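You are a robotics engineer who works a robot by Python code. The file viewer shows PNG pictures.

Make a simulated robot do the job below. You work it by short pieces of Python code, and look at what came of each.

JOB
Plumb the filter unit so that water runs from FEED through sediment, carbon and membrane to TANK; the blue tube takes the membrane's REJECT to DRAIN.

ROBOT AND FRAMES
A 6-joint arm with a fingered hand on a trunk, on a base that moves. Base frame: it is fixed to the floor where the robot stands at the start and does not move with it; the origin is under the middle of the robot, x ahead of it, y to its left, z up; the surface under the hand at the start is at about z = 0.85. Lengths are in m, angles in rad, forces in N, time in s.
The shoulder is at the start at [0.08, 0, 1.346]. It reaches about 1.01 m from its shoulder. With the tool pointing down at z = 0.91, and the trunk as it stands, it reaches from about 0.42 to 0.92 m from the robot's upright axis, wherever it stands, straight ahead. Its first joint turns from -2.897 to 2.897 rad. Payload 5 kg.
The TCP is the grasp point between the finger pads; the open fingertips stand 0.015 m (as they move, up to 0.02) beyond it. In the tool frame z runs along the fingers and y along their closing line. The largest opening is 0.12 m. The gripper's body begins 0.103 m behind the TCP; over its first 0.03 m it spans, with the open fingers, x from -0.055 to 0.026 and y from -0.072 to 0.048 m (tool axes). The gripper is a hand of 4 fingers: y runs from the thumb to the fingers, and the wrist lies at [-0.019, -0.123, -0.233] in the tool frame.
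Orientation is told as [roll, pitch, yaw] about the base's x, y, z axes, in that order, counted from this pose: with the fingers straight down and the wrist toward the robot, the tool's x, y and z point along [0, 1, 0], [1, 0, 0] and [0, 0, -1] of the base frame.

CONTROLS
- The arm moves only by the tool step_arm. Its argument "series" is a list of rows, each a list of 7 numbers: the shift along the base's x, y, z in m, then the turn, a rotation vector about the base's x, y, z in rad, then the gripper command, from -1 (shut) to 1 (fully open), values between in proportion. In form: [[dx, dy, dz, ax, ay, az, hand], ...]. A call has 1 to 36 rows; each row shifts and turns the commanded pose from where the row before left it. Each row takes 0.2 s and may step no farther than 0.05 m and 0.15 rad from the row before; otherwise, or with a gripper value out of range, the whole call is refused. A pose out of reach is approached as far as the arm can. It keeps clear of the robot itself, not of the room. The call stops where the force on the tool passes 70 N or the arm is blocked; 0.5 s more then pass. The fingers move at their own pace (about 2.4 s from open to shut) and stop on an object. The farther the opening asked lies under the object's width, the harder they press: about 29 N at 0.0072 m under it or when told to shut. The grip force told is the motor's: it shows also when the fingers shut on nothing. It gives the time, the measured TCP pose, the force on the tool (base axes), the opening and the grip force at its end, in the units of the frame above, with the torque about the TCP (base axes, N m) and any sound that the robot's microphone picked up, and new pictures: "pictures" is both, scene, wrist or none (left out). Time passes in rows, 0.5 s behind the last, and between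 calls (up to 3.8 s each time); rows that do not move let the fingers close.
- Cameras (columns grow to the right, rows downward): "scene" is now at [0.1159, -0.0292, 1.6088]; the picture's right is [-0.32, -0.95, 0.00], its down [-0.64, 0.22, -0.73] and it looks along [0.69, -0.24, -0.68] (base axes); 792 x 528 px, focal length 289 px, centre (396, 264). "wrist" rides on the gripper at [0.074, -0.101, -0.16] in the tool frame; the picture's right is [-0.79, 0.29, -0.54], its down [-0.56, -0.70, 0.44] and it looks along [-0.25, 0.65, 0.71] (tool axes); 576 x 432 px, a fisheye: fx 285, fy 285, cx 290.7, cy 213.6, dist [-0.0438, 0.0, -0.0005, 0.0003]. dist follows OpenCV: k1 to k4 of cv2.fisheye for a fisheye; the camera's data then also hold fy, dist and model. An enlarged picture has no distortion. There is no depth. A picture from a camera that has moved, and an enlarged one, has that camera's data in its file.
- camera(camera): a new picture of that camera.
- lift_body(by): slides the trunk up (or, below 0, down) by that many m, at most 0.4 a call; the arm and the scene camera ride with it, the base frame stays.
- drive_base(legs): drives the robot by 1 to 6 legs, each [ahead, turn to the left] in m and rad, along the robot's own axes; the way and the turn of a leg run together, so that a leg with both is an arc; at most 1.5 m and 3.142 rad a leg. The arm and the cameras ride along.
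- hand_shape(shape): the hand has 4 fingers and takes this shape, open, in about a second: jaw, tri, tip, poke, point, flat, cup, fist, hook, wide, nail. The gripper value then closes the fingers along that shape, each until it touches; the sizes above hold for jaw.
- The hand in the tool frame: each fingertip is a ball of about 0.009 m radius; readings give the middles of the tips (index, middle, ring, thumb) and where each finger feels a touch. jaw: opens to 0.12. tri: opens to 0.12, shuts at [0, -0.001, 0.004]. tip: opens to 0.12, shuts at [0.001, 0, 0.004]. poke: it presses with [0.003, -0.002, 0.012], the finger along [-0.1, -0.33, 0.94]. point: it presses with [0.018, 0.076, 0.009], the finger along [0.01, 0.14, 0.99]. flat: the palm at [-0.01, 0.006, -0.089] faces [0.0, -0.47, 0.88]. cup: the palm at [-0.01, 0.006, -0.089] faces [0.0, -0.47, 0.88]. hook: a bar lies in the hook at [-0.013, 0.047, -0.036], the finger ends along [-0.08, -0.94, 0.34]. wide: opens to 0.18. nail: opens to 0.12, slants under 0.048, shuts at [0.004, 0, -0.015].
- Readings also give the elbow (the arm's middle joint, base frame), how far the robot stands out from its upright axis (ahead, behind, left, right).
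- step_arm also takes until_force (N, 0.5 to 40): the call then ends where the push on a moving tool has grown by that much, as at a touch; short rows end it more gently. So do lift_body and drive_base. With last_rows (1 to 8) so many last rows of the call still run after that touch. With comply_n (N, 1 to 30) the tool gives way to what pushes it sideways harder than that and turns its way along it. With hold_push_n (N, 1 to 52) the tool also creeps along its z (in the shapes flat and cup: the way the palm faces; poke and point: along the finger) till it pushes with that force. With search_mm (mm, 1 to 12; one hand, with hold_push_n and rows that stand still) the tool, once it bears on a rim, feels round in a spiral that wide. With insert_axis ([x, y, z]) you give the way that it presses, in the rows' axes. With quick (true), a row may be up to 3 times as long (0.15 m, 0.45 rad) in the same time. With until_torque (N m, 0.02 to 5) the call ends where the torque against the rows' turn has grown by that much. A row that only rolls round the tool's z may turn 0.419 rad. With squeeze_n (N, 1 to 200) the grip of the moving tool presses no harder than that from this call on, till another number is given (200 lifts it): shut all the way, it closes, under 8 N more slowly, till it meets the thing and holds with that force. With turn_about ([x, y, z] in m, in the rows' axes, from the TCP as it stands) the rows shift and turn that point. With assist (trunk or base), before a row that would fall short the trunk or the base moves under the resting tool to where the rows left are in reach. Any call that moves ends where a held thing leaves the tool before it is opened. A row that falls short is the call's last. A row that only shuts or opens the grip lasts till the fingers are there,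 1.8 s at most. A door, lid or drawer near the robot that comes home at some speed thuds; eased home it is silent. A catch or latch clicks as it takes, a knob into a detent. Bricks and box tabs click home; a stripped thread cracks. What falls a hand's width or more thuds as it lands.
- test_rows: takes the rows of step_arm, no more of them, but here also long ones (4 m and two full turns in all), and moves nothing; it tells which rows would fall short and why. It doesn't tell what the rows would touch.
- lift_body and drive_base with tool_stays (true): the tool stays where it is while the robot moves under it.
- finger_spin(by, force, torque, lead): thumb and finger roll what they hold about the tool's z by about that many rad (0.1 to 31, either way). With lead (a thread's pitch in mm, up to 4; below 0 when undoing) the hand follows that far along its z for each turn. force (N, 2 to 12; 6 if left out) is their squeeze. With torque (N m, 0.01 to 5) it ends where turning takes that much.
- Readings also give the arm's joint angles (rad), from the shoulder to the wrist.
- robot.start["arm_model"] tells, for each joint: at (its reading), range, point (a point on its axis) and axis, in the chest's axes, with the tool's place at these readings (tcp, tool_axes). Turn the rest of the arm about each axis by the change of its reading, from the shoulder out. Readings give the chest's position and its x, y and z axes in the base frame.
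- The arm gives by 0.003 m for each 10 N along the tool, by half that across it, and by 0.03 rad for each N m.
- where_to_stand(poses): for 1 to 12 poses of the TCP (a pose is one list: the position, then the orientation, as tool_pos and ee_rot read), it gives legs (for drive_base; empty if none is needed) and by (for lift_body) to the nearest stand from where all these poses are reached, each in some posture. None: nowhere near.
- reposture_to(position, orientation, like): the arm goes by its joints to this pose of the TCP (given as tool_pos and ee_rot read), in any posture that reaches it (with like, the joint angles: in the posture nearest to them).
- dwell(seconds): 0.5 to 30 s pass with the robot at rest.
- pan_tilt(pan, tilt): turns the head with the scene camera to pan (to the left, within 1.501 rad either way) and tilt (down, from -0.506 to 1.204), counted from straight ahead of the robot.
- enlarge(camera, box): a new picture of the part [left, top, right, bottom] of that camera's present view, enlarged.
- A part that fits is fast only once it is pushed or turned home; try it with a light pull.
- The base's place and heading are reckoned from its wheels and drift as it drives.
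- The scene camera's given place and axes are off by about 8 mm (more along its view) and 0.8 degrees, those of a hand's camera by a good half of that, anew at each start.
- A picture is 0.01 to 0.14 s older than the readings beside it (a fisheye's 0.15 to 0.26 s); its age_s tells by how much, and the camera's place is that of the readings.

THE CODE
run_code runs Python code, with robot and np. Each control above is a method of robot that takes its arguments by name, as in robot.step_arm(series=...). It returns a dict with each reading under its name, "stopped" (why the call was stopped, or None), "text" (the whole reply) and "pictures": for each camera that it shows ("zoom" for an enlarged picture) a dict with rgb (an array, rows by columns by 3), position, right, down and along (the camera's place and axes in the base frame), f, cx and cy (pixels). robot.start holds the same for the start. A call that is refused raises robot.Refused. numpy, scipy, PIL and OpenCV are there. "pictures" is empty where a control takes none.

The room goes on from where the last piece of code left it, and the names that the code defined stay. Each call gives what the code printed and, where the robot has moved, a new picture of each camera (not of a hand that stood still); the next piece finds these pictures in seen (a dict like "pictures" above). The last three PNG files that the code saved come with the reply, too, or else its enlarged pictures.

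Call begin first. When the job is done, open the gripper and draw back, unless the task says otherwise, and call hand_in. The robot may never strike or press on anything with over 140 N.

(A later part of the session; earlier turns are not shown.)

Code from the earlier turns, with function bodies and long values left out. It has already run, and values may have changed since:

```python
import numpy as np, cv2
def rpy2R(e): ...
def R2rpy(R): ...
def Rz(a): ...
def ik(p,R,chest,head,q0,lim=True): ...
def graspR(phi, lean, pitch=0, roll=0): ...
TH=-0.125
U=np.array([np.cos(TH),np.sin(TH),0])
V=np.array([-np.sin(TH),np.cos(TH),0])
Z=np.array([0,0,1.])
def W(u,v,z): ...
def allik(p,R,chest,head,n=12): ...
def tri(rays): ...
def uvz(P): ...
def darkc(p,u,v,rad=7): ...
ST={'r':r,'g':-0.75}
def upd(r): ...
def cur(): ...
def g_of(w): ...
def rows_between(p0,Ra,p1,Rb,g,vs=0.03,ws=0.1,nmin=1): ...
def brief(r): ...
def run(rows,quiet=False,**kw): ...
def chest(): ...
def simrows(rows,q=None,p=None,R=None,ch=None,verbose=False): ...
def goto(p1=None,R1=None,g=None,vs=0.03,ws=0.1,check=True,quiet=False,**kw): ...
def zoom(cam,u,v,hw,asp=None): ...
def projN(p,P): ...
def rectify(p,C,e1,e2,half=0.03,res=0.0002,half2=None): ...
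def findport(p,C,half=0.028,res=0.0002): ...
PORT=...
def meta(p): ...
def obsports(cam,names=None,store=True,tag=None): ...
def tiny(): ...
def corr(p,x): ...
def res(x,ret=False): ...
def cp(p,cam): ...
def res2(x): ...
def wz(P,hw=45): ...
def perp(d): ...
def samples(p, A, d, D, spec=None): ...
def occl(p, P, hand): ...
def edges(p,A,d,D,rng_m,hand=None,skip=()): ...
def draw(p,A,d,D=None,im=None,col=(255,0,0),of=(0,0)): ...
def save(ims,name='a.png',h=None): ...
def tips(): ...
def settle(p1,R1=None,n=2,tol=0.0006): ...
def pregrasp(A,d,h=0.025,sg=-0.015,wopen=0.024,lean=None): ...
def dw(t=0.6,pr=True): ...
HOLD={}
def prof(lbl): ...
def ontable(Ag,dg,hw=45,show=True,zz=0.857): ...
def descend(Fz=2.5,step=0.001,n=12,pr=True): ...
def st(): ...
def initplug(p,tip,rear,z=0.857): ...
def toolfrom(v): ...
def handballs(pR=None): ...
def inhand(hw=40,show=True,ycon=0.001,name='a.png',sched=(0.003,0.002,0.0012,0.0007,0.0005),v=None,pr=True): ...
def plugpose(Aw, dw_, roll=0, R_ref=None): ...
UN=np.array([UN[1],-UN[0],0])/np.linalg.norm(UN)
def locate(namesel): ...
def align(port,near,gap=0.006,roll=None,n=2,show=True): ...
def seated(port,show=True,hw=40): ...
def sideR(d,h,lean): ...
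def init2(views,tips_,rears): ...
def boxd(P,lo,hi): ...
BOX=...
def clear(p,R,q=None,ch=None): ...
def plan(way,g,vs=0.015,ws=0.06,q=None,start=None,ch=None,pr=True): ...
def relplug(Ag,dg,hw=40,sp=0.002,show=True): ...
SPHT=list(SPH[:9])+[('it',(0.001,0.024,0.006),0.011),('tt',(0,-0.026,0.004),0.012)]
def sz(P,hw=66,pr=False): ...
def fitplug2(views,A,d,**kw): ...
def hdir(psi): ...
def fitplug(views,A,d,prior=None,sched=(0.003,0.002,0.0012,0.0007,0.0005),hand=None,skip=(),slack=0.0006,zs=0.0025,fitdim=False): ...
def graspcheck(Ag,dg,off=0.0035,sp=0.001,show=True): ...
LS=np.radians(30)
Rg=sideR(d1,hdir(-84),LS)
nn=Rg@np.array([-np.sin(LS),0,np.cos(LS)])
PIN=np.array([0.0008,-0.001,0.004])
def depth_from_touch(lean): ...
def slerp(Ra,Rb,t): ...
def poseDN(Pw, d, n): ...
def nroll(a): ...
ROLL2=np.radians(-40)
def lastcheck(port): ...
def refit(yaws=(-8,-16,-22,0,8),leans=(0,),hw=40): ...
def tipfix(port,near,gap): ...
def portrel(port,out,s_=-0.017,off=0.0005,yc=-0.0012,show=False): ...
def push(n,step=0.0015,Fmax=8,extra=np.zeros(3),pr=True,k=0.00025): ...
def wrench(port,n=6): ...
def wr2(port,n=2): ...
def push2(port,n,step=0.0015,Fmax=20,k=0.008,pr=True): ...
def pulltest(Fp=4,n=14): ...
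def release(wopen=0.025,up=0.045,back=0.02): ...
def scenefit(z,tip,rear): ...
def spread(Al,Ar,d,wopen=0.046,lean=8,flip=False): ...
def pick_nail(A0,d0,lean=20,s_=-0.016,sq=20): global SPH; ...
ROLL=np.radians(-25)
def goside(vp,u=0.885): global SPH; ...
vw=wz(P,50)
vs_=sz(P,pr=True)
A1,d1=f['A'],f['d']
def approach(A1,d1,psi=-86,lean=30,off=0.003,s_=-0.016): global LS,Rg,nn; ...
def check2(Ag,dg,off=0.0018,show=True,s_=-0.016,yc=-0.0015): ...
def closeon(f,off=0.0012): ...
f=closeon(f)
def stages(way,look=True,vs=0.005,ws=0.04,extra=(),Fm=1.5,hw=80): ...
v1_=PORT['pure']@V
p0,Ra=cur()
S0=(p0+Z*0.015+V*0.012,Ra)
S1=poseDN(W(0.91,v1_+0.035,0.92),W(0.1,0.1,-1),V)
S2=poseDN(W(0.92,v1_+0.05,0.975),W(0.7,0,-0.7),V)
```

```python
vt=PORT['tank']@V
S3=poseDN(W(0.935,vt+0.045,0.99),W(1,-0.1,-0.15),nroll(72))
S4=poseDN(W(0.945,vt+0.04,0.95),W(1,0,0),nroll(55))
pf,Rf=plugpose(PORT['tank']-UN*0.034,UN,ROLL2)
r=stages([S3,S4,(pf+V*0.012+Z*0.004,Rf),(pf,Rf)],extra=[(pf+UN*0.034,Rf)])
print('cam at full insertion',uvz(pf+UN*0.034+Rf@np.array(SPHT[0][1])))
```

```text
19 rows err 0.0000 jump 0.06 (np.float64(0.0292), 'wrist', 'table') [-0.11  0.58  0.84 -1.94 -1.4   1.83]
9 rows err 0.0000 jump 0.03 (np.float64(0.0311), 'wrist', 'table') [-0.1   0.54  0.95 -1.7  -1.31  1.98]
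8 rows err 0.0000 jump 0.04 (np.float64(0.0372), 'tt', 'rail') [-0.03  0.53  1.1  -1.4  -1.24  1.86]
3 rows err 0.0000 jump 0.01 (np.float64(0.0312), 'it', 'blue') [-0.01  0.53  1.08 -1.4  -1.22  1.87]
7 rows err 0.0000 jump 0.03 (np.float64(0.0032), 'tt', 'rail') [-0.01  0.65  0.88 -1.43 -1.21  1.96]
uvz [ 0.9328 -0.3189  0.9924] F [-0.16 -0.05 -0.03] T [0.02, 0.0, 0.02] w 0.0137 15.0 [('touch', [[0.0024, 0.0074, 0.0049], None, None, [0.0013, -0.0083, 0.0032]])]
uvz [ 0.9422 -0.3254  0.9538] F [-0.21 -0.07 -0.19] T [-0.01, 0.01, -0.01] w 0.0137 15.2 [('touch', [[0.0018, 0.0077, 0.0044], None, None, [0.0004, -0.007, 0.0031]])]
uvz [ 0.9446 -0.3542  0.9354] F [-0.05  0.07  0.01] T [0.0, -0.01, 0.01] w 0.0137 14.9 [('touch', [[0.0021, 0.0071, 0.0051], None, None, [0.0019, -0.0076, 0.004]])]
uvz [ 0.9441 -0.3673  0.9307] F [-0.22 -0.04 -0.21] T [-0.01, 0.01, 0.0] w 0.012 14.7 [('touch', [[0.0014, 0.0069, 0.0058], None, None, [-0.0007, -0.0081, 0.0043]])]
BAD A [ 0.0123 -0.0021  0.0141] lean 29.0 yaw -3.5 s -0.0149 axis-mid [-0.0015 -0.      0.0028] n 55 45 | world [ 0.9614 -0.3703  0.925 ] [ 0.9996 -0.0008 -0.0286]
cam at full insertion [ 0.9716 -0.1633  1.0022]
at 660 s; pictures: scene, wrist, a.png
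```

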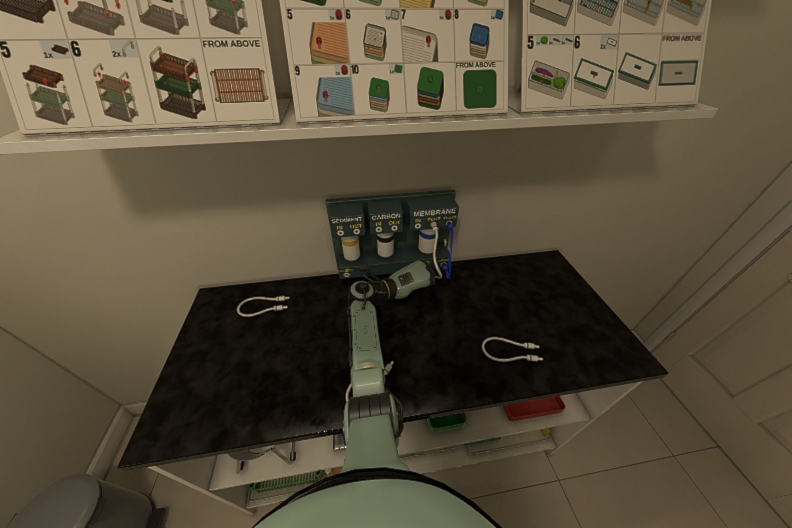

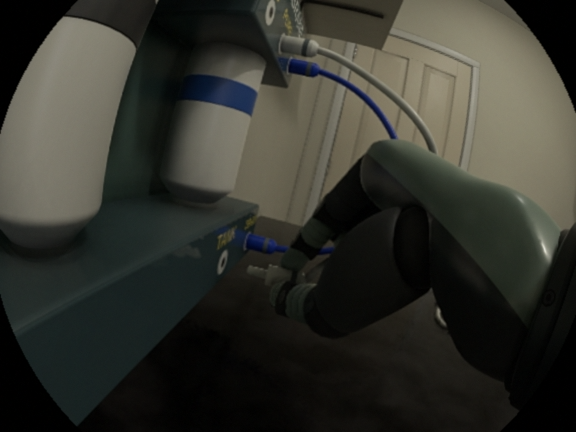

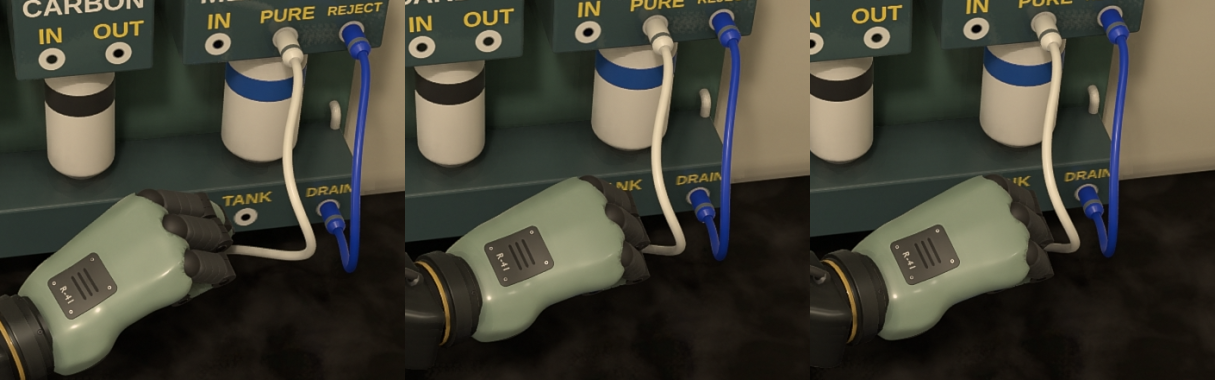

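```python
def inhand(hw=40,show=True,ycon=0.0006,name='a.png',sched=(0.003,0.002,0.0012,0.0007,0.0005),v=None,pr=True):
    p,R=cur();ft=np.array(ST['r']['fingertips']);mid=(ft[0]+ft[3])/2
    if v is None: v=wz(p+R@HOLD['A'],hw)
    p,R=toolfrom(v)
    def prior(A,d):
        a=R.T@(A-p);dd=R.T@d;t=(mid-a)@dd;c=a+dd*t
        return [(c[1]-mid[1])/ycon,dd[1]/0.1]
    f=fitplug([v],p+R@HOLD['A'],R@HOLD['d'],prior=prior,hand=handballs((p,R)),slack=1e-5,sched=sched,zs=0.0015)
    a=R.T@(f['A']-p);dd=R.T@f['d'];t=(mid-a)@dd;c=a+dd*t
    f['a']=a;f['dd']=dd;f['v']=v
    good=f['inl']>=0.75*f['n'] and f['n']>=35
    if good: HOLD.update(A=a,d=dd,v=v,f=f)
    if pr: print('inhand' if good else 'BAD','A',a,'lean %.1f yaw %.1f'%(np.degrees(np.arctan2(dd[2],dd[0])),np.degrees(np.arcsin(dd[1]))),'s %.4f'%t,'axis-mid',c-mid,'n',f['n'],f['inl'],'| world',uvz(f['A']),uvz(f['d']))
    if show: save([draw(v,f['A'],f['d'])],name,h=420)
    f['good']=good
    return f
rows,p1,R1=align('tank',['tank'],n=2,gap=0.005,show=False)
r=run(rows,quiet=True);dw(0.5,False)
e,e2,im=lastcheck('tank');save([im],h=576)
```

```text
inhand A [ 0.0123 -0.0022  0.0141] lean 29.0 yaw -3.5 s -0.0149 axis-mid [-0.0015 -0.      0.0028] n 55 45 | world [ 0.9614 -0.3703  0.925 ] [ 0.9996 -0.0009 -0.0288]
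inhand A [ 0.0123 -0.002   0.0143] lean 28.4 yaw -3.5 s -0.0150 axis-mid [-0.0017  0.0001  0.0031] n 57 44 | world [ 0.9615 -0.3706  0.9249] [ 0.9997  0.0059 -0.022 ]
locate [('tank', 0.04)] shift [-0.0004 -0.0003  0.0004]
tip rel port [-0.0193 -0.0014 -0.0004] dir [ 0.9997  0.0025 -0.0254]
fit True by readings [0.     0.0009 0.    ] gap 0.0041 seen across [ 0.      0.0002 -0.0004]
at 661 s; pictures: scene, wrist, a.png
```

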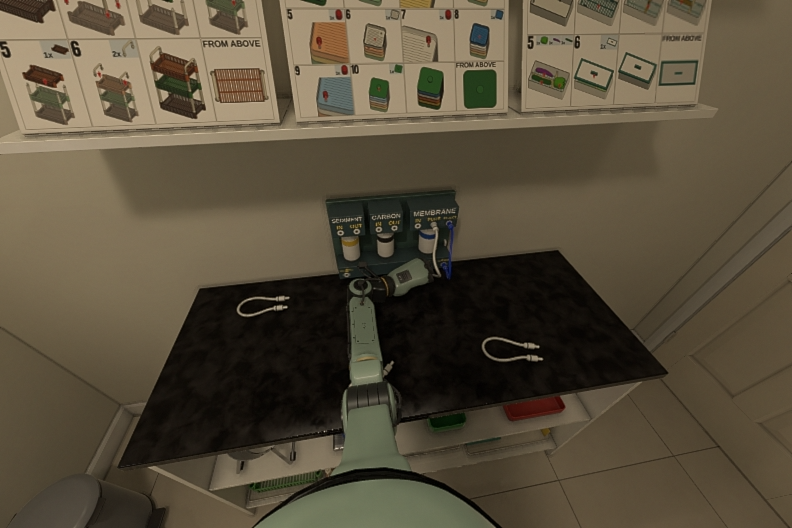

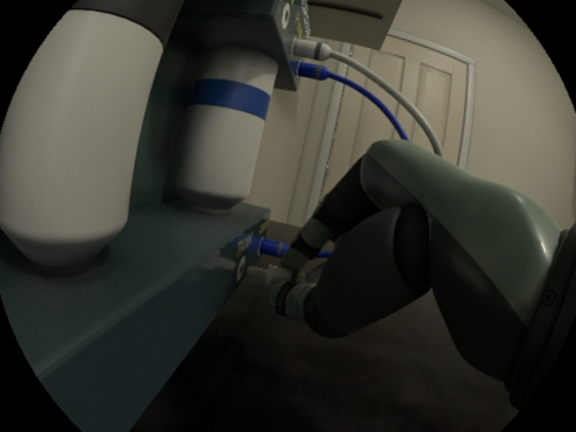

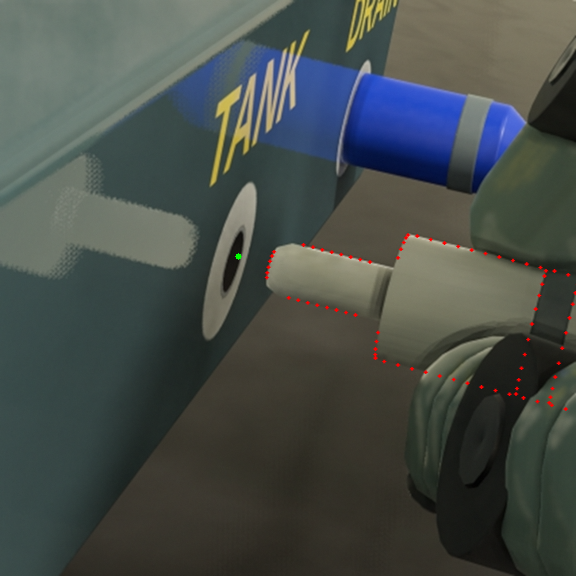

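```python
r=run([list(e2+V*0.0003+UN*0.002)+[0,0,0,-1]],quiet=True)
F,snd=push2('tank',7,Fmax=4)
v=wz(PORT['tank']-UN*0.01,45);save([v['rgb']],h=420)
```

```text
A-u -0.0086 F [-1.2 -1.   0.5] M [ 0.   -0.01] gf 15.3 [0.0014, 0.0064, 0.0063] [-0.0004, -0.0071, 0.0041] 
A-u -0.0100 F [-2.5 -0.7  0.5] M [-0.01  0.  ] gf 14.8 [0.0006, 0.0065, 0.006] [0.0002, -0.007, 0.0047] 
A-u -0.0075 F [-3.6 -1.   0.4] M [-0.01 -0.02] gf 15.0 [0.0013, 0.0073, 0.0054] [-0.0009, -0.0069, 0.0043]
at 673 s; pictures: scene, wrist, a.png
```

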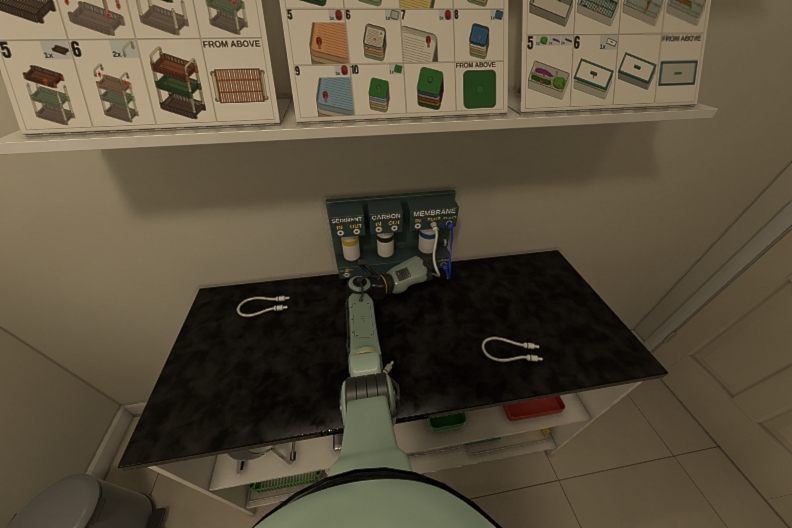

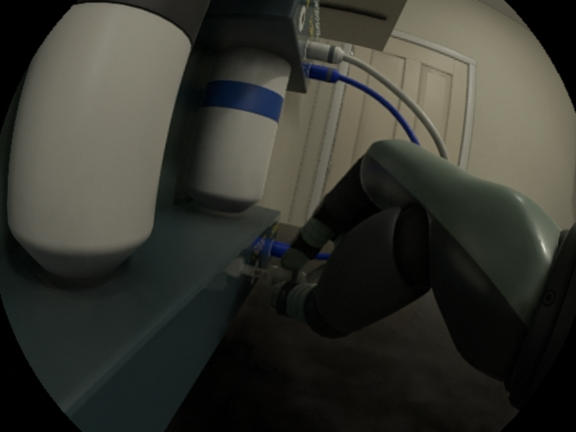

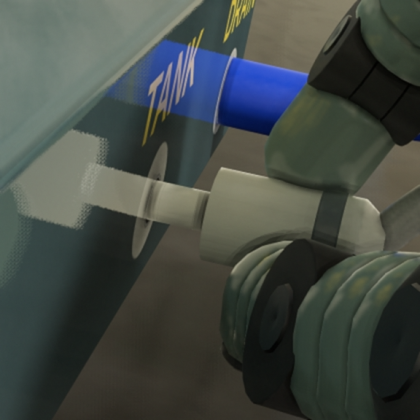

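```python
F,snd=push2('tank',2,Fmax=7)
run([[0,0,0,0,0,0,-1]]*2,squeeze_n=24,quiet=True);st()
F,snd=push2('tank',16,Fmax=19)
v=wz(PORT['tank']-UN*0.01,45);save([v['rgb']],h=420)
```

```text
A-u -0.0077 F [-4.5 -1.2  0.7] M [ 0.   -0.01] gf 15.2 [0.0005, 0.0069, 0.0061] [-0.0007, -0.007, 0.0045] 
A-u -0.0060 F [-4.  -1.3  0.5] M [0.01 0.03] gf 14.9 [0.0012, 0.0068, 0.0061] [-0.0003, -0.0067, 0.0042] 
z 0.9296 [-4.3 -1.9  0.6] w 0.0102 23.8 [0.0039, 0.0126, 0.005] [-0.0001, -0.0128, 0.0025] [[0.0033, 0.0075, 0.0059], None, None, [0.0004, -0.0073, 0.0045]]
A-u -0.0055 F [-6.6 -1.8  1.4] M [-0.03  0.02] gf 23.9 [0.0035, 0.0084, 0.0057] [-0.0003, -0.0074, 0.0038] 
A-u -0.0035 F [-9.  -2.   0.6] M [-0.04 -0.01] gf 24.3 [0.0031, 0.0077, 0.0066] [0.0008, -0.006, 0.0047] 
A-u -0.0035 F [-10.3  -1.5   1.2] M [-0.02  0.02] gf 24.3 [0.0031, 0.0084, 0.0057] [0.0006, -0.0064, 0.0039] 
A-u -0.0029 F [-11.9  -1.8   1.3] M [-0.02 -0.02] gf 23.8 [0.0028, 0.0077, 0.0053] [0.0008, -0.0057, 0.0037] 
A-u -0.0015 F [-14.   -1.2   0.3] M [-0.05 -0.02] gf 24.0 [0.0038, 0.0085, 0.0062] [-0.0007, -0.0059, 0.0045] 
A-u 0.0016 F [-10.3  -1.8   1.5] M [0.04 0.03] gf 23.4 [0.0039, 0.008, 0.0058] [0.0007, -0.0073, 0.0038] snap
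at 686 s; pictures: scene, wrist, a.png
```

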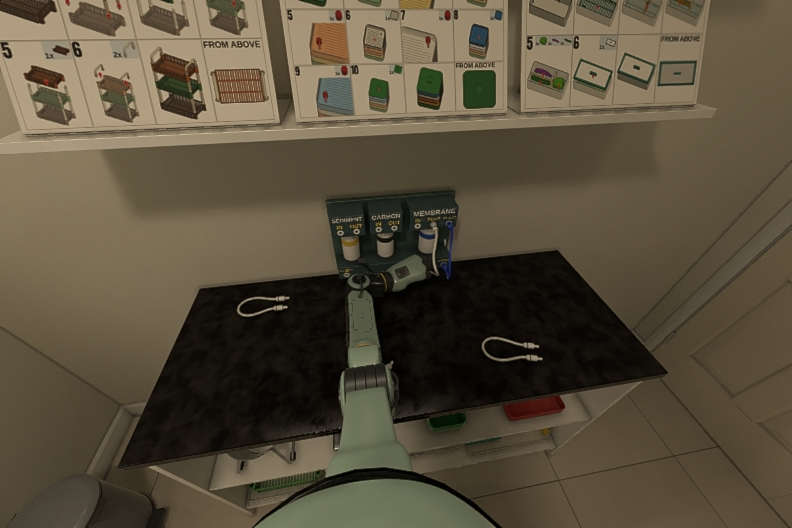

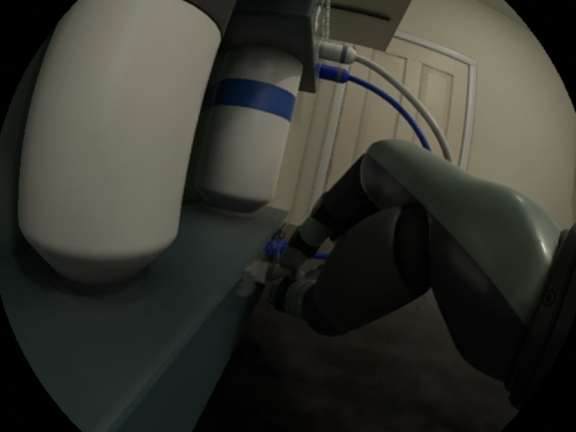

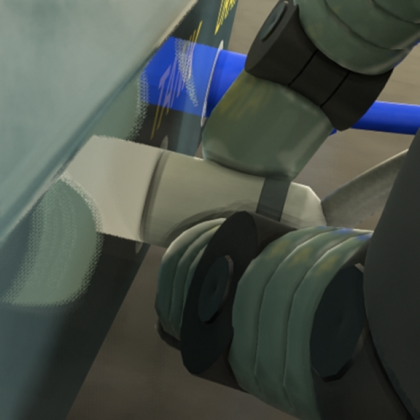

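```python
pulltest();r=release()
r=goto(cur()[0]+V*0.06-U*0.04+Z*0.03,vs=0.01,until_force=4);dw()
f=seated('tank',show=False)
BOX['blue']=((0.86,-0.455,0.9),(1.0,-0.365,1.11))
c,h=chest()
def scan(P,lean,cz,ch=None):
    c_=np.array([c[0],c[1],cz]) if ch is None else ch;ok=[]
    q,e=ik(P,graspR(TH+np.radians(70),np.radians(lean)),c_,h,np.array([0.3,0.3,0,1.5,0,-1.2,0]))
    for sg in (1,-1):
        qq=q;last=None
        for a in range(70,70+sg*220,sg*10):
            qq,e=ik(P,graspR(TH+np.radians(a),np.radians(lean)),c_,h,qq)
            if e>1e-3: break
            last=a
        ok.append(last)
    return ok[::-1]
for nm,P in dict(wD=W(0.69,-0.18,0.845),wB=W(0.66,-0.61,0.845),wC=W(0.96,0.14,0.845),mid=W(0.75,-0.3,0.845),mid2=W(0.7,-0.45,0.845)).items():
    print(nm,[(cz,ln,scan(P,ln,cz)) for cz in (1.355,1.45,1.54) for ln in (0,20)])
z=sz(PORT['tank']+Z*0.06-UN*0.03,66);save([f['v']['rgb'],z['rgb']],h=400)
```

```text
pull: steps 5 A-u 0.0008 F [ 7. -2.  1.] None
z 0.9269 [-0.1  0.2  0.1] w 0.0275 0.0 [0.0004, 0.0225, 0.005] [0.0005, -0.0232, 0.0024] None
t 697.7 stop None uvz [ 0.9532 -0.3254  0.9622] rot [0.555, -0.697, -1.787] F [-0.1 -0.5 -0.3] T [-0.03, -0.04, 0.01] w 0.0275 gf 0.1 q [-0.079  0.56   1.112 -1.405 -1.306  1.848] {}
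t 701.3 stop None uvz [ 0.913  -0.2646  0.9926] rot [0.555, -0.697, -1.787] F [-0.  -0.4 -0.7] T [-0.02, -0.02, -0.03] w 0.0275 gf 0.0 q [-0.192  0.475  1.347 -1.398 -1.44   1.717] {}
uvz [ 0.9131 -0.265   0.9924] F [-0.05  0.35  0.02] T [0.0, -0.02, -0.01] w 0.0275 0.0 []
seated tank [ 0.0001  0.0004 -0.0011] [ 0.9996 -0.0157  0.0227] 67 59
wD [(1.355, 0, [10, 160]), (1.355, 20, [-20, 150]), (1.45, 0, [-20, 190]), (1.45, 20, [-40, 180]), (1.54, 0, [-80, 250]), (1.54, 20, [-60, 180])]
wB [(1.355, 0, [-80, 150]), (1.355, 20, [-100, 100]), (1.45, 0, [-60, 120]), (1.45, 20, [-80, 90]), (1.54, 0, [-30, 100]), (1.54, 20, [None, None])]
wC [(1.355, 0, [60, 150]), (1.355, 20, [20, 120]), (1.45, 0, [None, None]), (1.45, 20, [50, 100]), (1.54, 0, [None, None]), (1.54, 20, [None, None])]
mid [(1.355, 0, [-10, 170]), (1.355, 20, [-40, 160]), (1.45, 0, [-90, 230]), (1.45, 20, [-80, 160]), (1.54, 0, [-50, 170]), (1.54, 20, [-60, 130])]
mid2 [(1.355, 0, [-40, 160]), (1.355, 20, [-60, 160]), (1.45, 0, [-90, 180]), (1.45, 20, [-90, 130]), (1.54, 0, [-50, 140]), (1.54, 20, [-70, 100])]
at 702 s; pictures: scene, wrist, a.png
```

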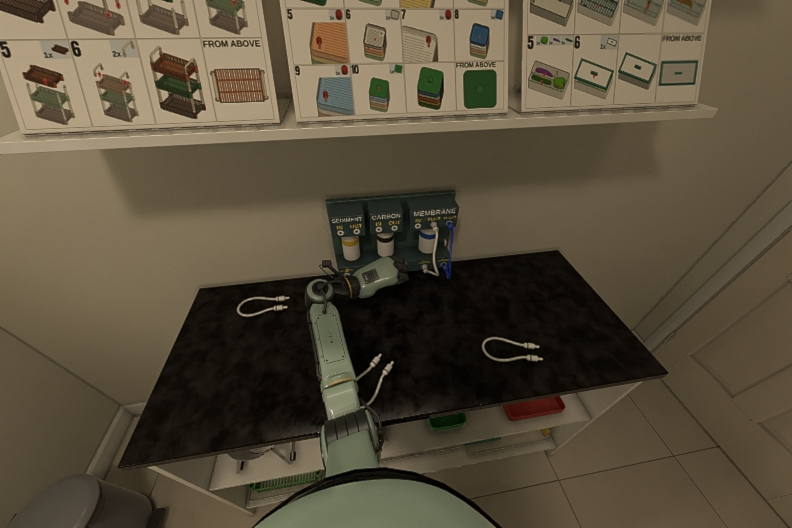

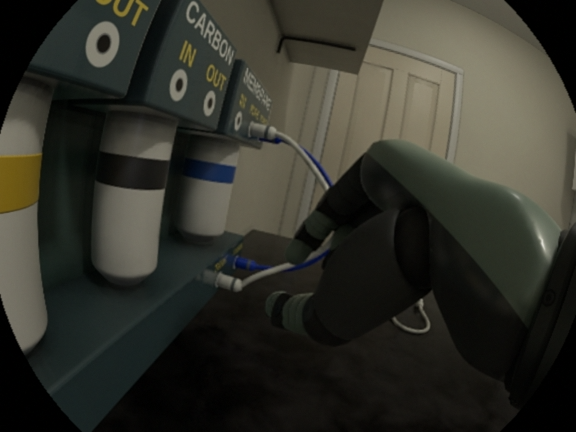

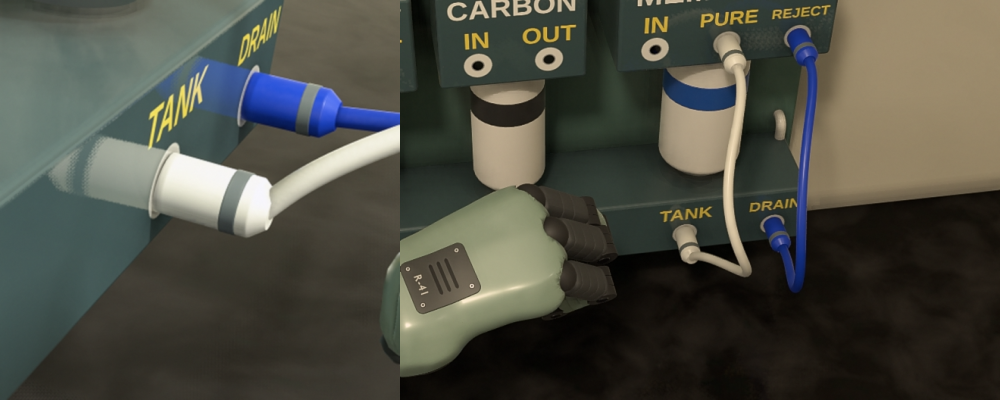

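```python
zD=sz(W(0.68,-0.17,0.857),66)
R1=graspR(TH+np.radians(-10),np.radians(15))
rr,q=plan([(W(0.80,-0.2,1.02),R1)],-0.9,vs=0.015,ws=0.06);r=run(rr[0])
r=upd(robot.lift_body(by=0.15,tool_stays=True));brief(r)
save([zD['rgb']])
```

```text
13 rows err 0.0397 jump 0.06 (np.float64(0.0717), 'it', 'blue') [-0.16  0.47  1.84 -0.85 -2.01  1.45]
t 704.5 stop None uvz [ 0.8201 -0.2123  1.0155] rot [0.323, -0.115, -1.833] F [-0.1  0.2 -0.4] T [0.04, -0.04, 0.01] w 0.0045 gf 0.1 q [-0.176  0.51   1.782 -0.935 -2.011  1.419] {}
t 707.1 stop None uvz [ 0.8207 -0.2125  1.0136] rot [0.321, -0.115, -1.833] F [0.9 0.5 0.6] T [0.0, 0.0, -0.01] w 0.0045 gf 0.0 q [-0.178  0.363  1.548 -0.838 -1.768  1.73 ] {}
at 707 s; pictures: scene, wrist, a.png
```

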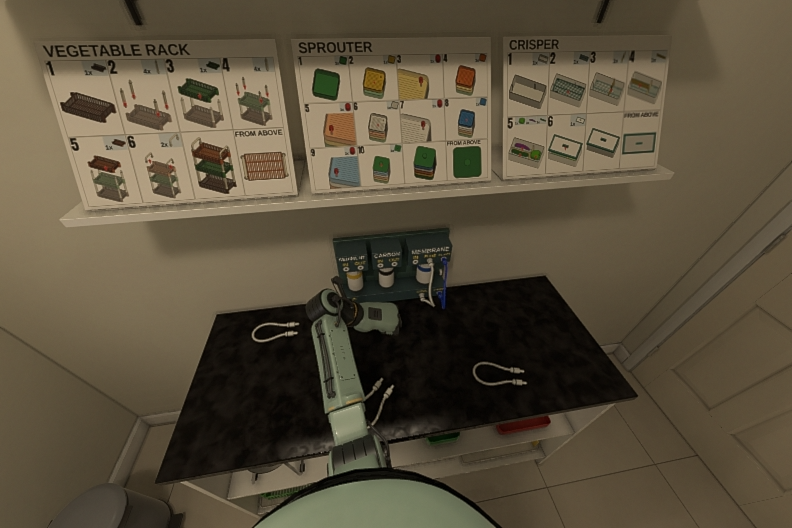

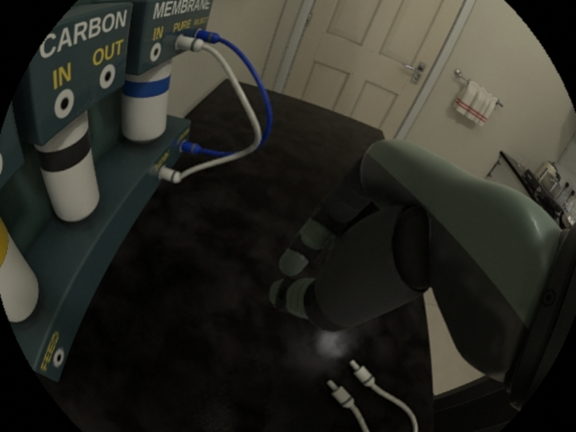

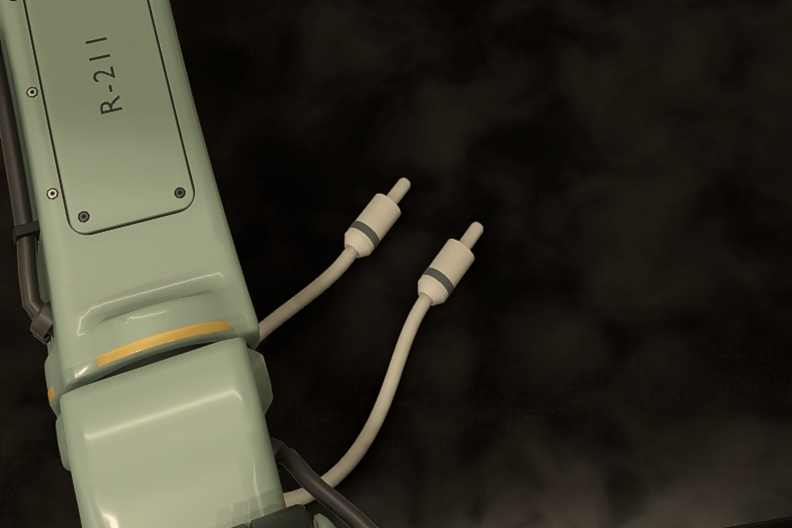

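```python
_plan=plan
def plan(way,g,**kw):
    p,R=kw.get('start') or cur();q0=kw.get('q');rr,q=_plan(way,g,**kw)
    e,j,el,_=simrows(sum(rr,[]),q=q0,p=p,R=R,ch=kw.get('ch'))
    if e>0.004 or j>0.35: raise Exception(f'plan bad {e:.4f} {j:.2f}')
    return rr,q
wDl=scenefit(zD,(406,179),(351,253));wDr=scenefit(zD,(480,224),(425,300))
tg=W(0.77,-0.2,0.98);r=goto(tg,quiet=True);print('move error',uvz(cur()[0]-tg))
ph=np.arctan2(wDl[1][1],wDl[1][0]);R1=graspR(ph,np.radians(15));M=(wDl[0]+wDr[0])/2
rr,q=plan([(M-wDl[1]*0.04+Z*0.055,R1),(M-wDl[1]*0.013+Z*0.035,R1),(M-wDl[1]*0.013+Z*0.012,R1)],-0.9,vs=0.015,ws=0.06)
r=run(rr[0]);dw()
fl=ontable(*wDl,show=False);fr=ontable(*wDr,show=False);tiny()
```

```text
scene [ 0.7106 -0.1696  0.857 ] phi -43.0 90 88
scene [ 0.6821 -0.2005  0.857 ] phi -42.9 90 88
move error [-0.0002  0.0014  0.0008]
11 rows err 0.0328 jump 0.07 (np.float64(0.0454), 'it', 'table') [-0.27  0.18  1.51 -0.61 -2.01  2.46]
3 rows err 0.0249 jump 0.04 (np.float64(0.0254), 'it', 'table') [-0.23  0.25  1.41 -0.61 -2.01  2.46]
2 rows err 0.0008 jump 0.04 (np.float64(0.0024), 'it', 'table') [-0.23  0.25  1.34 -0.59 -1.98  2.49]
Traceback (most recent call last):
  File "code105", line 11, in <module>
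    rr,q=plan([(M-wDl[1]*0.04+Z*0.055,R1),(M-wDl[1]*0.013+Z*0.035,R1),(M-wDl[1]*0.013+Z*0.012,R1)],-0.9,vs=0.015,ws=0.06)
         ~~~~^^^^^^^^^^^^^^^^^^^^^^^^^^^^^^^^^^^^^^^^^^^^^^^^^^^^^^^^^^^^^^^^^^^^^^^^^^^^^^^^^^^^^^^^^^^^^^^^^^^^^^^^^^^^
  File "code105", line 6, in plan
    if e>0.004 or j>0.35: raise Exception(f'plan bad {e:.4f} {j:.2f}')
                          ^^^^^^^^^^^^^^^^^^^^^^^^^^^^^^^^^^^^^^^^^^^^
Exception: plan bad 0.0328 0.07
at 708 s; pictures: scene, wrist
```

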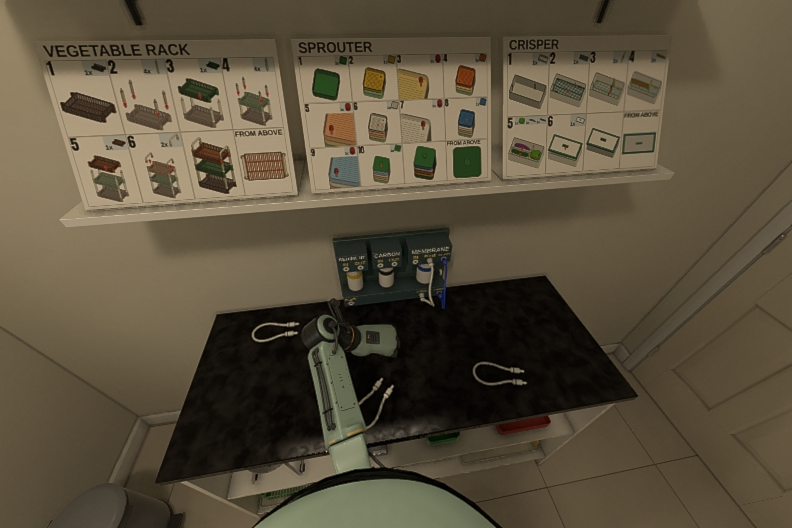

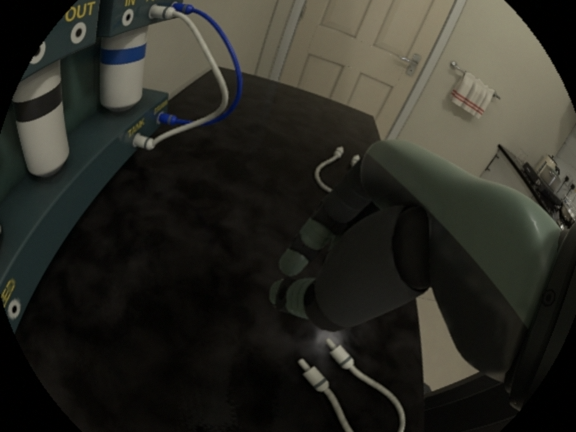

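```python
r=upd(robot.lift_body(by=0.045,tool_stays=True));brief(r)
dsp=hdir(-32);R1=graspR(np.arctan2(dsp[1],dsp[0]),np.radians(18))
rr,q=plan([(M-dsp*0.035+Z*0.05,R1),(M-dsp*0.013+Z*0.035,R1),(M-dsp*0.013+Z*0.012,R1)],-0.9,vs=0.015,ws=0.06)
r=run(rr[0]);dw()
fl=ontable(*wDl,show=False);fr=ontable(*wDr,show=False)
r=spread(fl['A'],fr['A'],dsp,lean=18)
tiny()
```

```text
t 709.5 stop None uvz [ 0.7695 -0.1986  0.981 ] rot [0.319, -0.115, -1.834] F [-0.1  0.4  0.3] T [-0.01, -0.01, -0.03] w 0.0045 gf 0.2 q [-0.222  0.216  1.525 -0.826 -1.686  1.885] {}
9 rows err 0.0000 jump 0.06 (np.float64(0.0406), 'it', 'table') [-0.3   0.12  1.48 -0.66 -1.89  2.4 ]
2 rows err 0.0000 jump 0.05 (np.float64(0.0256), 'it', 'table') [-0.27  0.17  1.38 -0.66 -1.82  2.41]
2 rows err 0.0000 jump 0.04 (np.float64(0.0026), 'it', 'table') [-0.27  0.18  1.3  -0.65 -1.76  2.45]
t 711.8 stop None uvz [ 0.6685 -0.167   0.9068] rot [0.321, -0.003, -2.255] F [-0.8 -0.  -0.6] T [-0.02, -0.01, -0.02] w 0.0045 gf 0.1 q [-0.305  0.126  1.473 -0.667 -1.887  2.412] {}
uvz [ 0.6683 -0.1669  0.9066] F [-0.41  0.16 -0.03] T [0.0, -0.02, 0.04] w 0.0045 0.1 []
table fit [ 0.7088 -0.1701  0.857 ] phi -42.8 90 86
table fit [ 0.6802 -0.2014  0.857 ] phi -43.0 78 74
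t 717.3 stop None uvz [ 0.6824 -0.1788  0.8712] rot [0.319, -0.005, -2.257] F [-0.5  0.4  0. ] T [-0.02, 0.01, 0.03] w 0.0003 gf 8.4 q [-0.269  0.168  1.314 -0.656 -1.772  2.456] {}
z 0.8714 [ 0.6 -0.3  0.5] w 0.0441 0.1 [-0.0004, 0.0311, 0.0045] [0.0002, -0.0317, 0.0037] None
uvz [ 0.6633 -0.1688  0.9213] F [ 0.02  0.11 -0.26] T [-0.01, 0.02, 0.01] w 0.0131 0.0 []
at 729 s; pictures: scene, wrist, t.png
```

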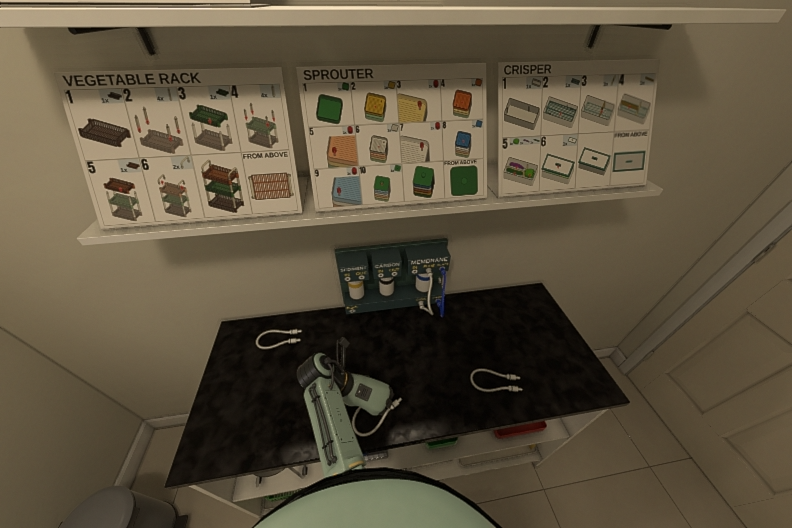

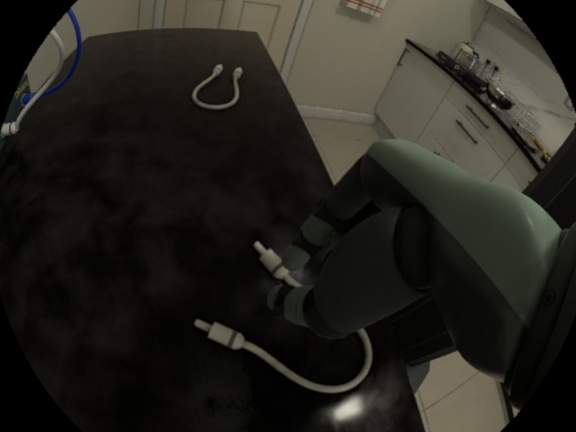

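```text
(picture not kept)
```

```python
w=cp(seen['wrist'],'wrist')
fl=ontable(*initplug(w,(195,322),(244,344)),show=False)
f=pick_nail(fl['A'],fl['d'],lean=21,s_=-0.015)
run([[0,0,0,0,0,0,-1]]*3,squeeze_n=200,quiet=True);st()
```

```text
table fit [ 0.7221 -0.1516  0.857 ] phi -33.0 90 86
table fit [ 0.7224 -0.1508  0.857 ] phi -33.4 59 57
down [ 0.7124 -0.1453  0.8444] [ 0.2 -0.6  5.2] [[-0.0027, 0.0151, -0.0066], None, None, [-0.0034, -0.0196, -0.0067]]
table fit [ 0.7223 -0.1527  0.857 ] phi -33.0 88 84
in tool [ 0.0163  0.001  -0.0071] [0.9331 0.0006 0.3597] s -0.015243879278798979
z 0.8434 [0.9 1.  3.3] w 0.0097 8.4 [0.0049, 0.0113, -0.0148] [0.0028, -0.0171, -0.0163] [[0.0051, 0.0042, -0.0149], None, None, [0.0009, -0.0116, -0.0129]]
z 0.8477 [ 0.1  0.2 -0.3] w 0.0074 9.4 [0.0053, 0.0113, -0.0141] [0.004, -0.016, -0.0165] [[0.0037, 0.0052, -0.0125], None, None, [0.0027, -0.0098, -0.0147]]
inhand A [ 0.0164 -0.0037 -0.0058] lean 20.7 yaw -3.4 s -0.0144 axis-mid [-0.0017 -0.0005  0.0045] n 61 56 | world [ 0.7245 -0.1491  0.8587] [ 0.8682 -0.4961  0.0066]
z 0.8477 [-0.   0.  -0.2] w 0.0065 12.9 [0.0053, 0.0113, -0.0141] [0.0043, -0.0167, -0.0171] [[0.0045, 0.004, -0.013], None, None, [0.003, -0.0101, -0.0135]]
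at 754 s; pictures: scene, wrist, a.png
```

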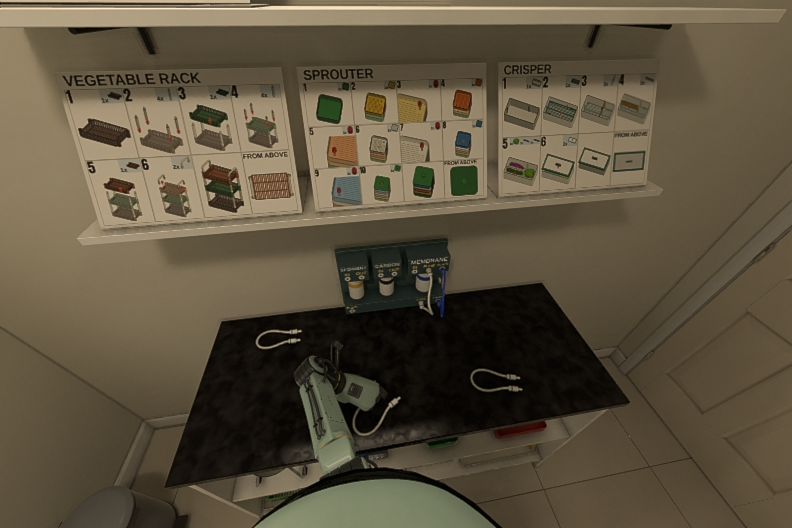

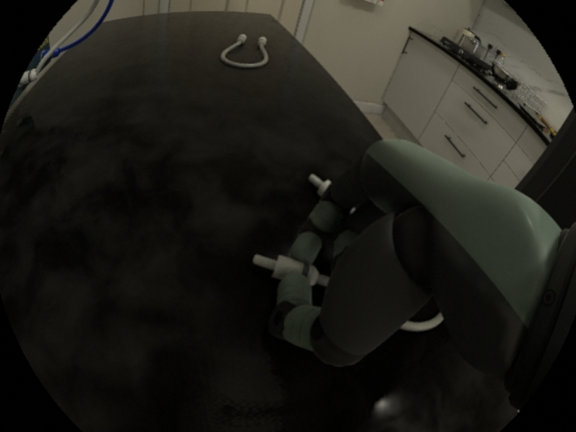

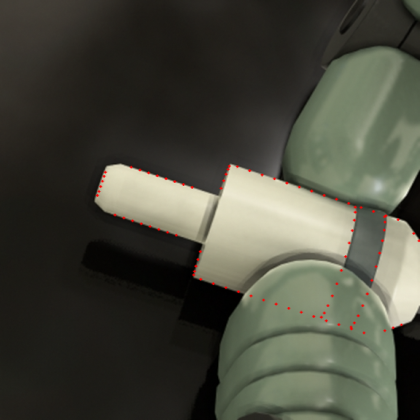

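```python
def carry1(port,via,near,dv=0.022):
    p0,Ra=cur();pp,Rp=plugpose(PORT[port]-UN*0.055+Z*0.028+V*dv,UN,ROLL)
    way=[(p0+Z*0.10,slerp(Ra,Rp,0.15))]+[(P,slerp(Ra,Rp,t)) for P,t in via]+[(pp,Rp)]
    rr,q=plan(way+[plugpose(PORT[port]-UN*0.027,UN,ROLL),plugpose(PORT[port],UN,ROLL)],-1,vs=0.009,ws=0.04)
    for x in rr[:len(way)]:
        r=run(x,quiet=True)
        if r['stopped']: raise Exception('stopped')
    dw(1.0,False);st();f=refit(yaws=(-2,),leans=(0,-6));locate(near)
def lineup1(port,near,dv=0.022):
    pa,Rp=plugpose(PORT[port]-UN*0.027+V*dv+Z*0.028,UN,ROLL);pb=pa-Z*0.028;pc_=pb-V*dv
    rr,q=plan([(pa,Rp),(pb,Rp),(pc_,Rp),(pc_+UN*0.027,Rp)],-1,vs=0.004,ws=0.03)
    for x in rr[:3]:
        r=run(x,quiet=True,until_force=4)
        if r['stopped']: raise Exception('stopped')
    st();mv=tipfix(port,near,0.004)
    e,e2,im=lastcheck(port);save([im],h=576);return mv,e,e2
carry1('min',[(W(0.76,-0.2,1.14),0.8)],['cout','min'])
```

```text
12 rows err 0.0000 jump 0.04 (np.float64(0.0106), 'it', 'table') [-0.37  0.23  1.42 -0.77 -1.92  2.38]
23 rows err 0.0000 jump 0.03 (np.float64(0.1093), 'tt', 'table') [-0.32  0.27  1.79 -1.16 -1.89  1.62]
24 rows err 0.0000 jump 0.03 (np.float64(0.0337), 'it', 'blue') [-0.05  0.56  1.21 -1.1  -1.45  1.68]
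6 rows err 0.0000 jump 0.04 (np.float64(-0.001), 'it', 'blue') [-0.01  0.65  0.97 -1.12 -1.35  1.8 ]
3 rows err 0.0000 jump 0.07 (np.float64(-0.001), 'it', 'blue') [-0.01  0.76  0.77 -1.14 -1.31  1.88]
z 1.1194 [ 0.4 -0.  -0.5] w 0.0058 13.3 [0.0044, 0.0092, -0.0138] [0.0043, -0.0167, -0.0171] [[0.0052, 0.0043, -0.0131], None, None, [0.0047, -0.0106, -0.0142]]
inhand A [ 0.0174 -0.0044 -0.0068] lean 15.7 yaw -2.7 s -0.0149 axis-mid [-0.0013  0.      0.0046] n 59 56 | world [ 0.9413 -0.3131  1.1285] [0.9967 0.019  0.0795]
locate [('cout', 0.04), ('min', 0.07)] shift [ 0.     -0.0009  0.001 ]
at 771 s; pictures: scene, wrist, a.png
```

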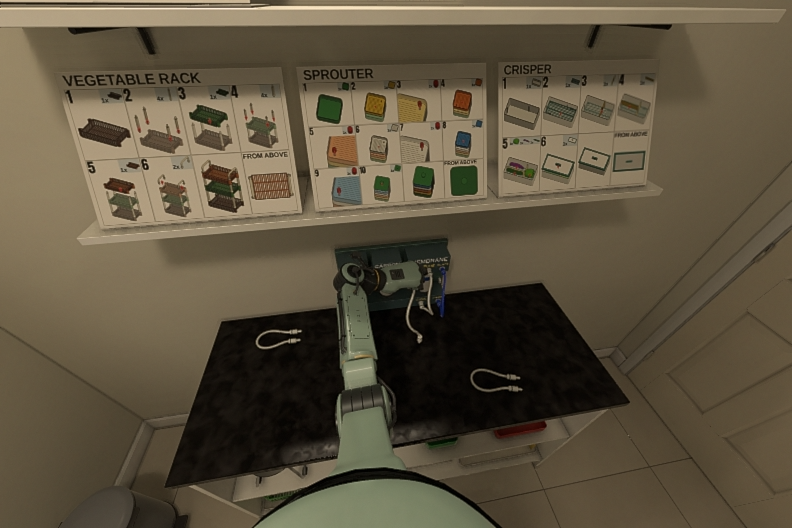

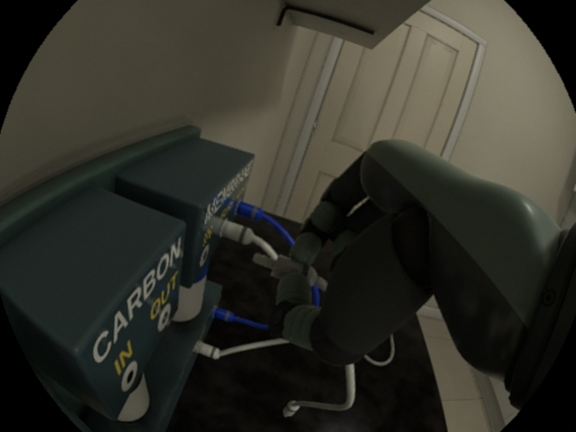

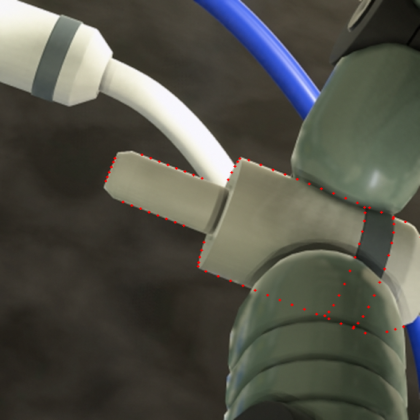

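```python
mv,e,e2=lineup1('min',['cout','min'])
```

```text
7 rows err 0.0000 jump 0.03 (np.float64(0.0306), 'tip_', 'blocks') [-0.05  0.7   0.98 -1.1  -1.47  1.69]
8 rows err 0.0000 jump 0.01 (np.float64(0.0119), 'idip', 'blue') [-0.05  0.71  0.89 -1.11 -1.43  1.77]
6 rows err 0.0000 jump 0.01 (np.float64(-0.0016), 'it', 'blue') [-0.02  0.71  0.9  -1.1  -1.4   1.75]
7 rows err 0.0000 jump 0.04 (np.float64(-0.0016), 'it', 'blue') [-0.01  0.83  0.66 -1.12 -1.35  1.85]
z 1.0927 [-0.1  0.2 -0.3] w 0.0058 13.5 [0.0044, 0.0092, -0.0138] [0.0045, -0.0156, -0.0172] [[0.004, 0.0032, -0.012], None, None, [0.0036, -0.0087, -0.0136]]
inhand A [ 0.0173 -0.0039 -0.0062] lean 14.8 yaw -2.3 s -0.0148 axis-mid [-0.0015 -0.0002  0.0055] n 57 55 | world [ 0.9674 -0.3356  1.1003] [0.9999 0.0007 0.0136]
move [ 0.0082 -0.0009 -0.0008]
fit True by readings [-0.     -0.0004 -0.0004] gap 0.0129 seen across None
at 778 s; pictures: scene, wrist, a.png
```

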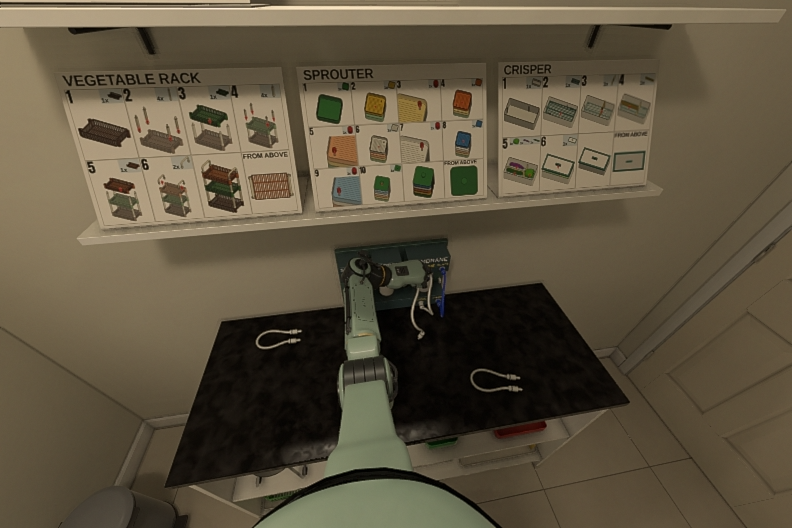

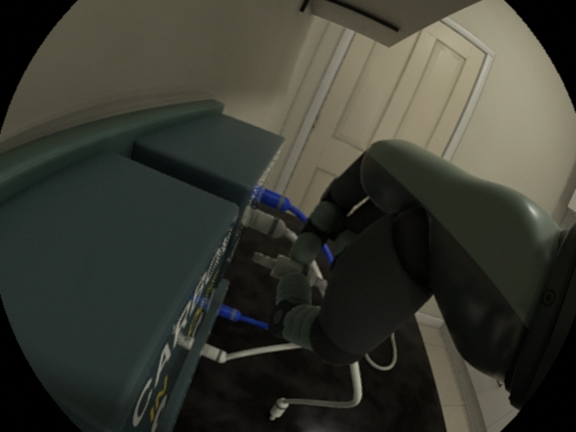

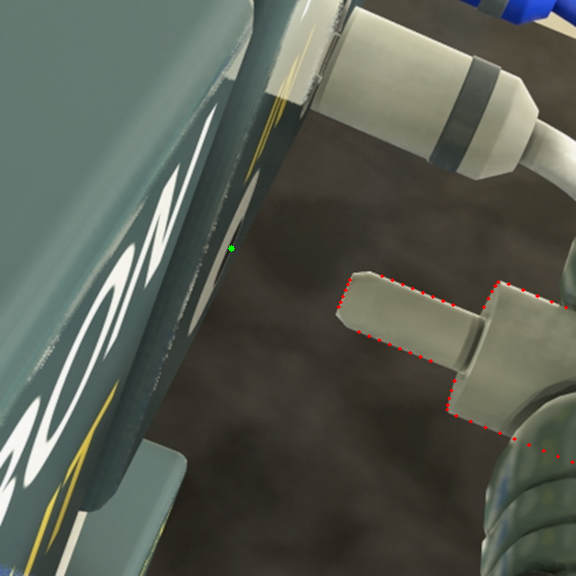

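```python
def finish1(port,adj):
    r=run([list((UN*0.0095+adj)/4)+[0,0,0,-1]]*4,quiet=True)
    F,snd=push2(port,7,Fmax=4);p,R=cur();au=(p+R@HOLD['A']-PORT[port])@UN
    if au<-0.0105: print('not in');return
    F,snd=push2(port,18,Fmax=20)
    if snd:
        F,_=push2(port,1,step=0.001,Fmax=20);pulltest();r=release(up=0.04,back=0.05);dw();f=seated(port)
finish1('min',-V*0.0001-Z*0.001)
```

```text
A-u -0.0101 F [-1.2  0.  -0.5] M [-0.01  0.  ] gf 13.4 [0.0041, 0.0041, -0.0125] [0.0037, -0.0094, -0.0139] 
A-u -0.0100 F [-3.5  0.8 -1.1] M [-0.01  0.  ] gf 28.7 [0.0043, 0.0048, -0.011] [0.0053, -0.0089, -0.0108] 
A-u -0.0084 F [-4.3  1.  -0.6] M [-0.04  0.02] gf 28.6 [0.0037, 0.0043, -0.0109] [0.0064, -0.0096, -0.0107] 
A-u -0.0068 F [-3.   0.8 -1. ] M [0.   0.01] gf 29.4 [0.0043, 0.0047, -0.0115] [0.006, -0.0088, -0.0102] 
A-u -0.0050 F [-3.7  0.8 -0.4] M [-0.03  0.01] gf 28.9 [0.0041, 0.0048, -0.0108] [0.0057, -0.0084, -0.0108] 
A-u -0.0036 F [-6.   1.4 -1.7] M [-0.02  0.  ] gf 28.7 [0.003, 0.0042, -0.0118] [0.0043, -0.0094, -0.0107] 
A-u -0.0027 F [-7.4  1.7 -1.1] M [-0.03  0.  ] gf 28.3 [0.0032, 0.0035, -0.0114] [0.0047, -0.009, -0.0112] 
A-u -0.0026 F [-9.7  2.  -0.9] M [-0. -0.] gf 29.2 [0.0031, 0.0035, -0.0113] [0.0054, -0.0083, -0.0104] 
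A-u -0.0031 F [-11.6   2.2  -0.5] M [ 0. -0.] gf 29.2 [0.0034, 0.0038, -0.0113] [0.0044, -0.01, -0.0112] 
A-u -0.0015 F [-12.9   1.6  -0.3] M [ 0.01 -0.01] gf 28.8 [0.0027, 0.0044, -0.0112] [0.005, -0.0091, -0.0105] 
A-u 0.0023 F [-9.   1.1 -1.8] M [-0.01  0.02] gf 28.5 [0.0026, 0.0042, -0.0111] [0.005, -0.0088, -0.01] snap
A-u 0.0028 F [-9.6  1.7 -0.6] M [-0.01 -0.01] gf 29.5 [0.0032, 0.004, -0.0107] [0.0052, -0.0079, -0.0118] 
pull: steps 5 A-u 0.0013 F [ 4.4  0.5 -0.2] None
z 1.0895 [-0.4 -0.1 -0.1] w 0.0259 0.0 [0.0042, 0.0214, -0.0149] [0.0031, -0.0217, -0.0163] None
t 821.0 stop None uvz [ 0.9278 -0.3154  1.1264] rot [0.298, -0.435, -1.747] F [-0.4 -0.2 -0.4] T [-0.01, -0.02, -0.02] w 0.0259 gf 0.1 q [-0.061  0.623  1.152 -1.094 -1.517  1.614] {}
uvz [ 0.928  -0.3156  1.1261] F [-0.07  0.08  0.01] T [0.0, -0.02, 0.02] w 0.0259 0.2 []
seated min [-0.0006  0.0004 -0.0005] [ 0.9992 -0.0007  0.0391] 67 57
at 822 s; pictures: scene, wrist, a.png
```

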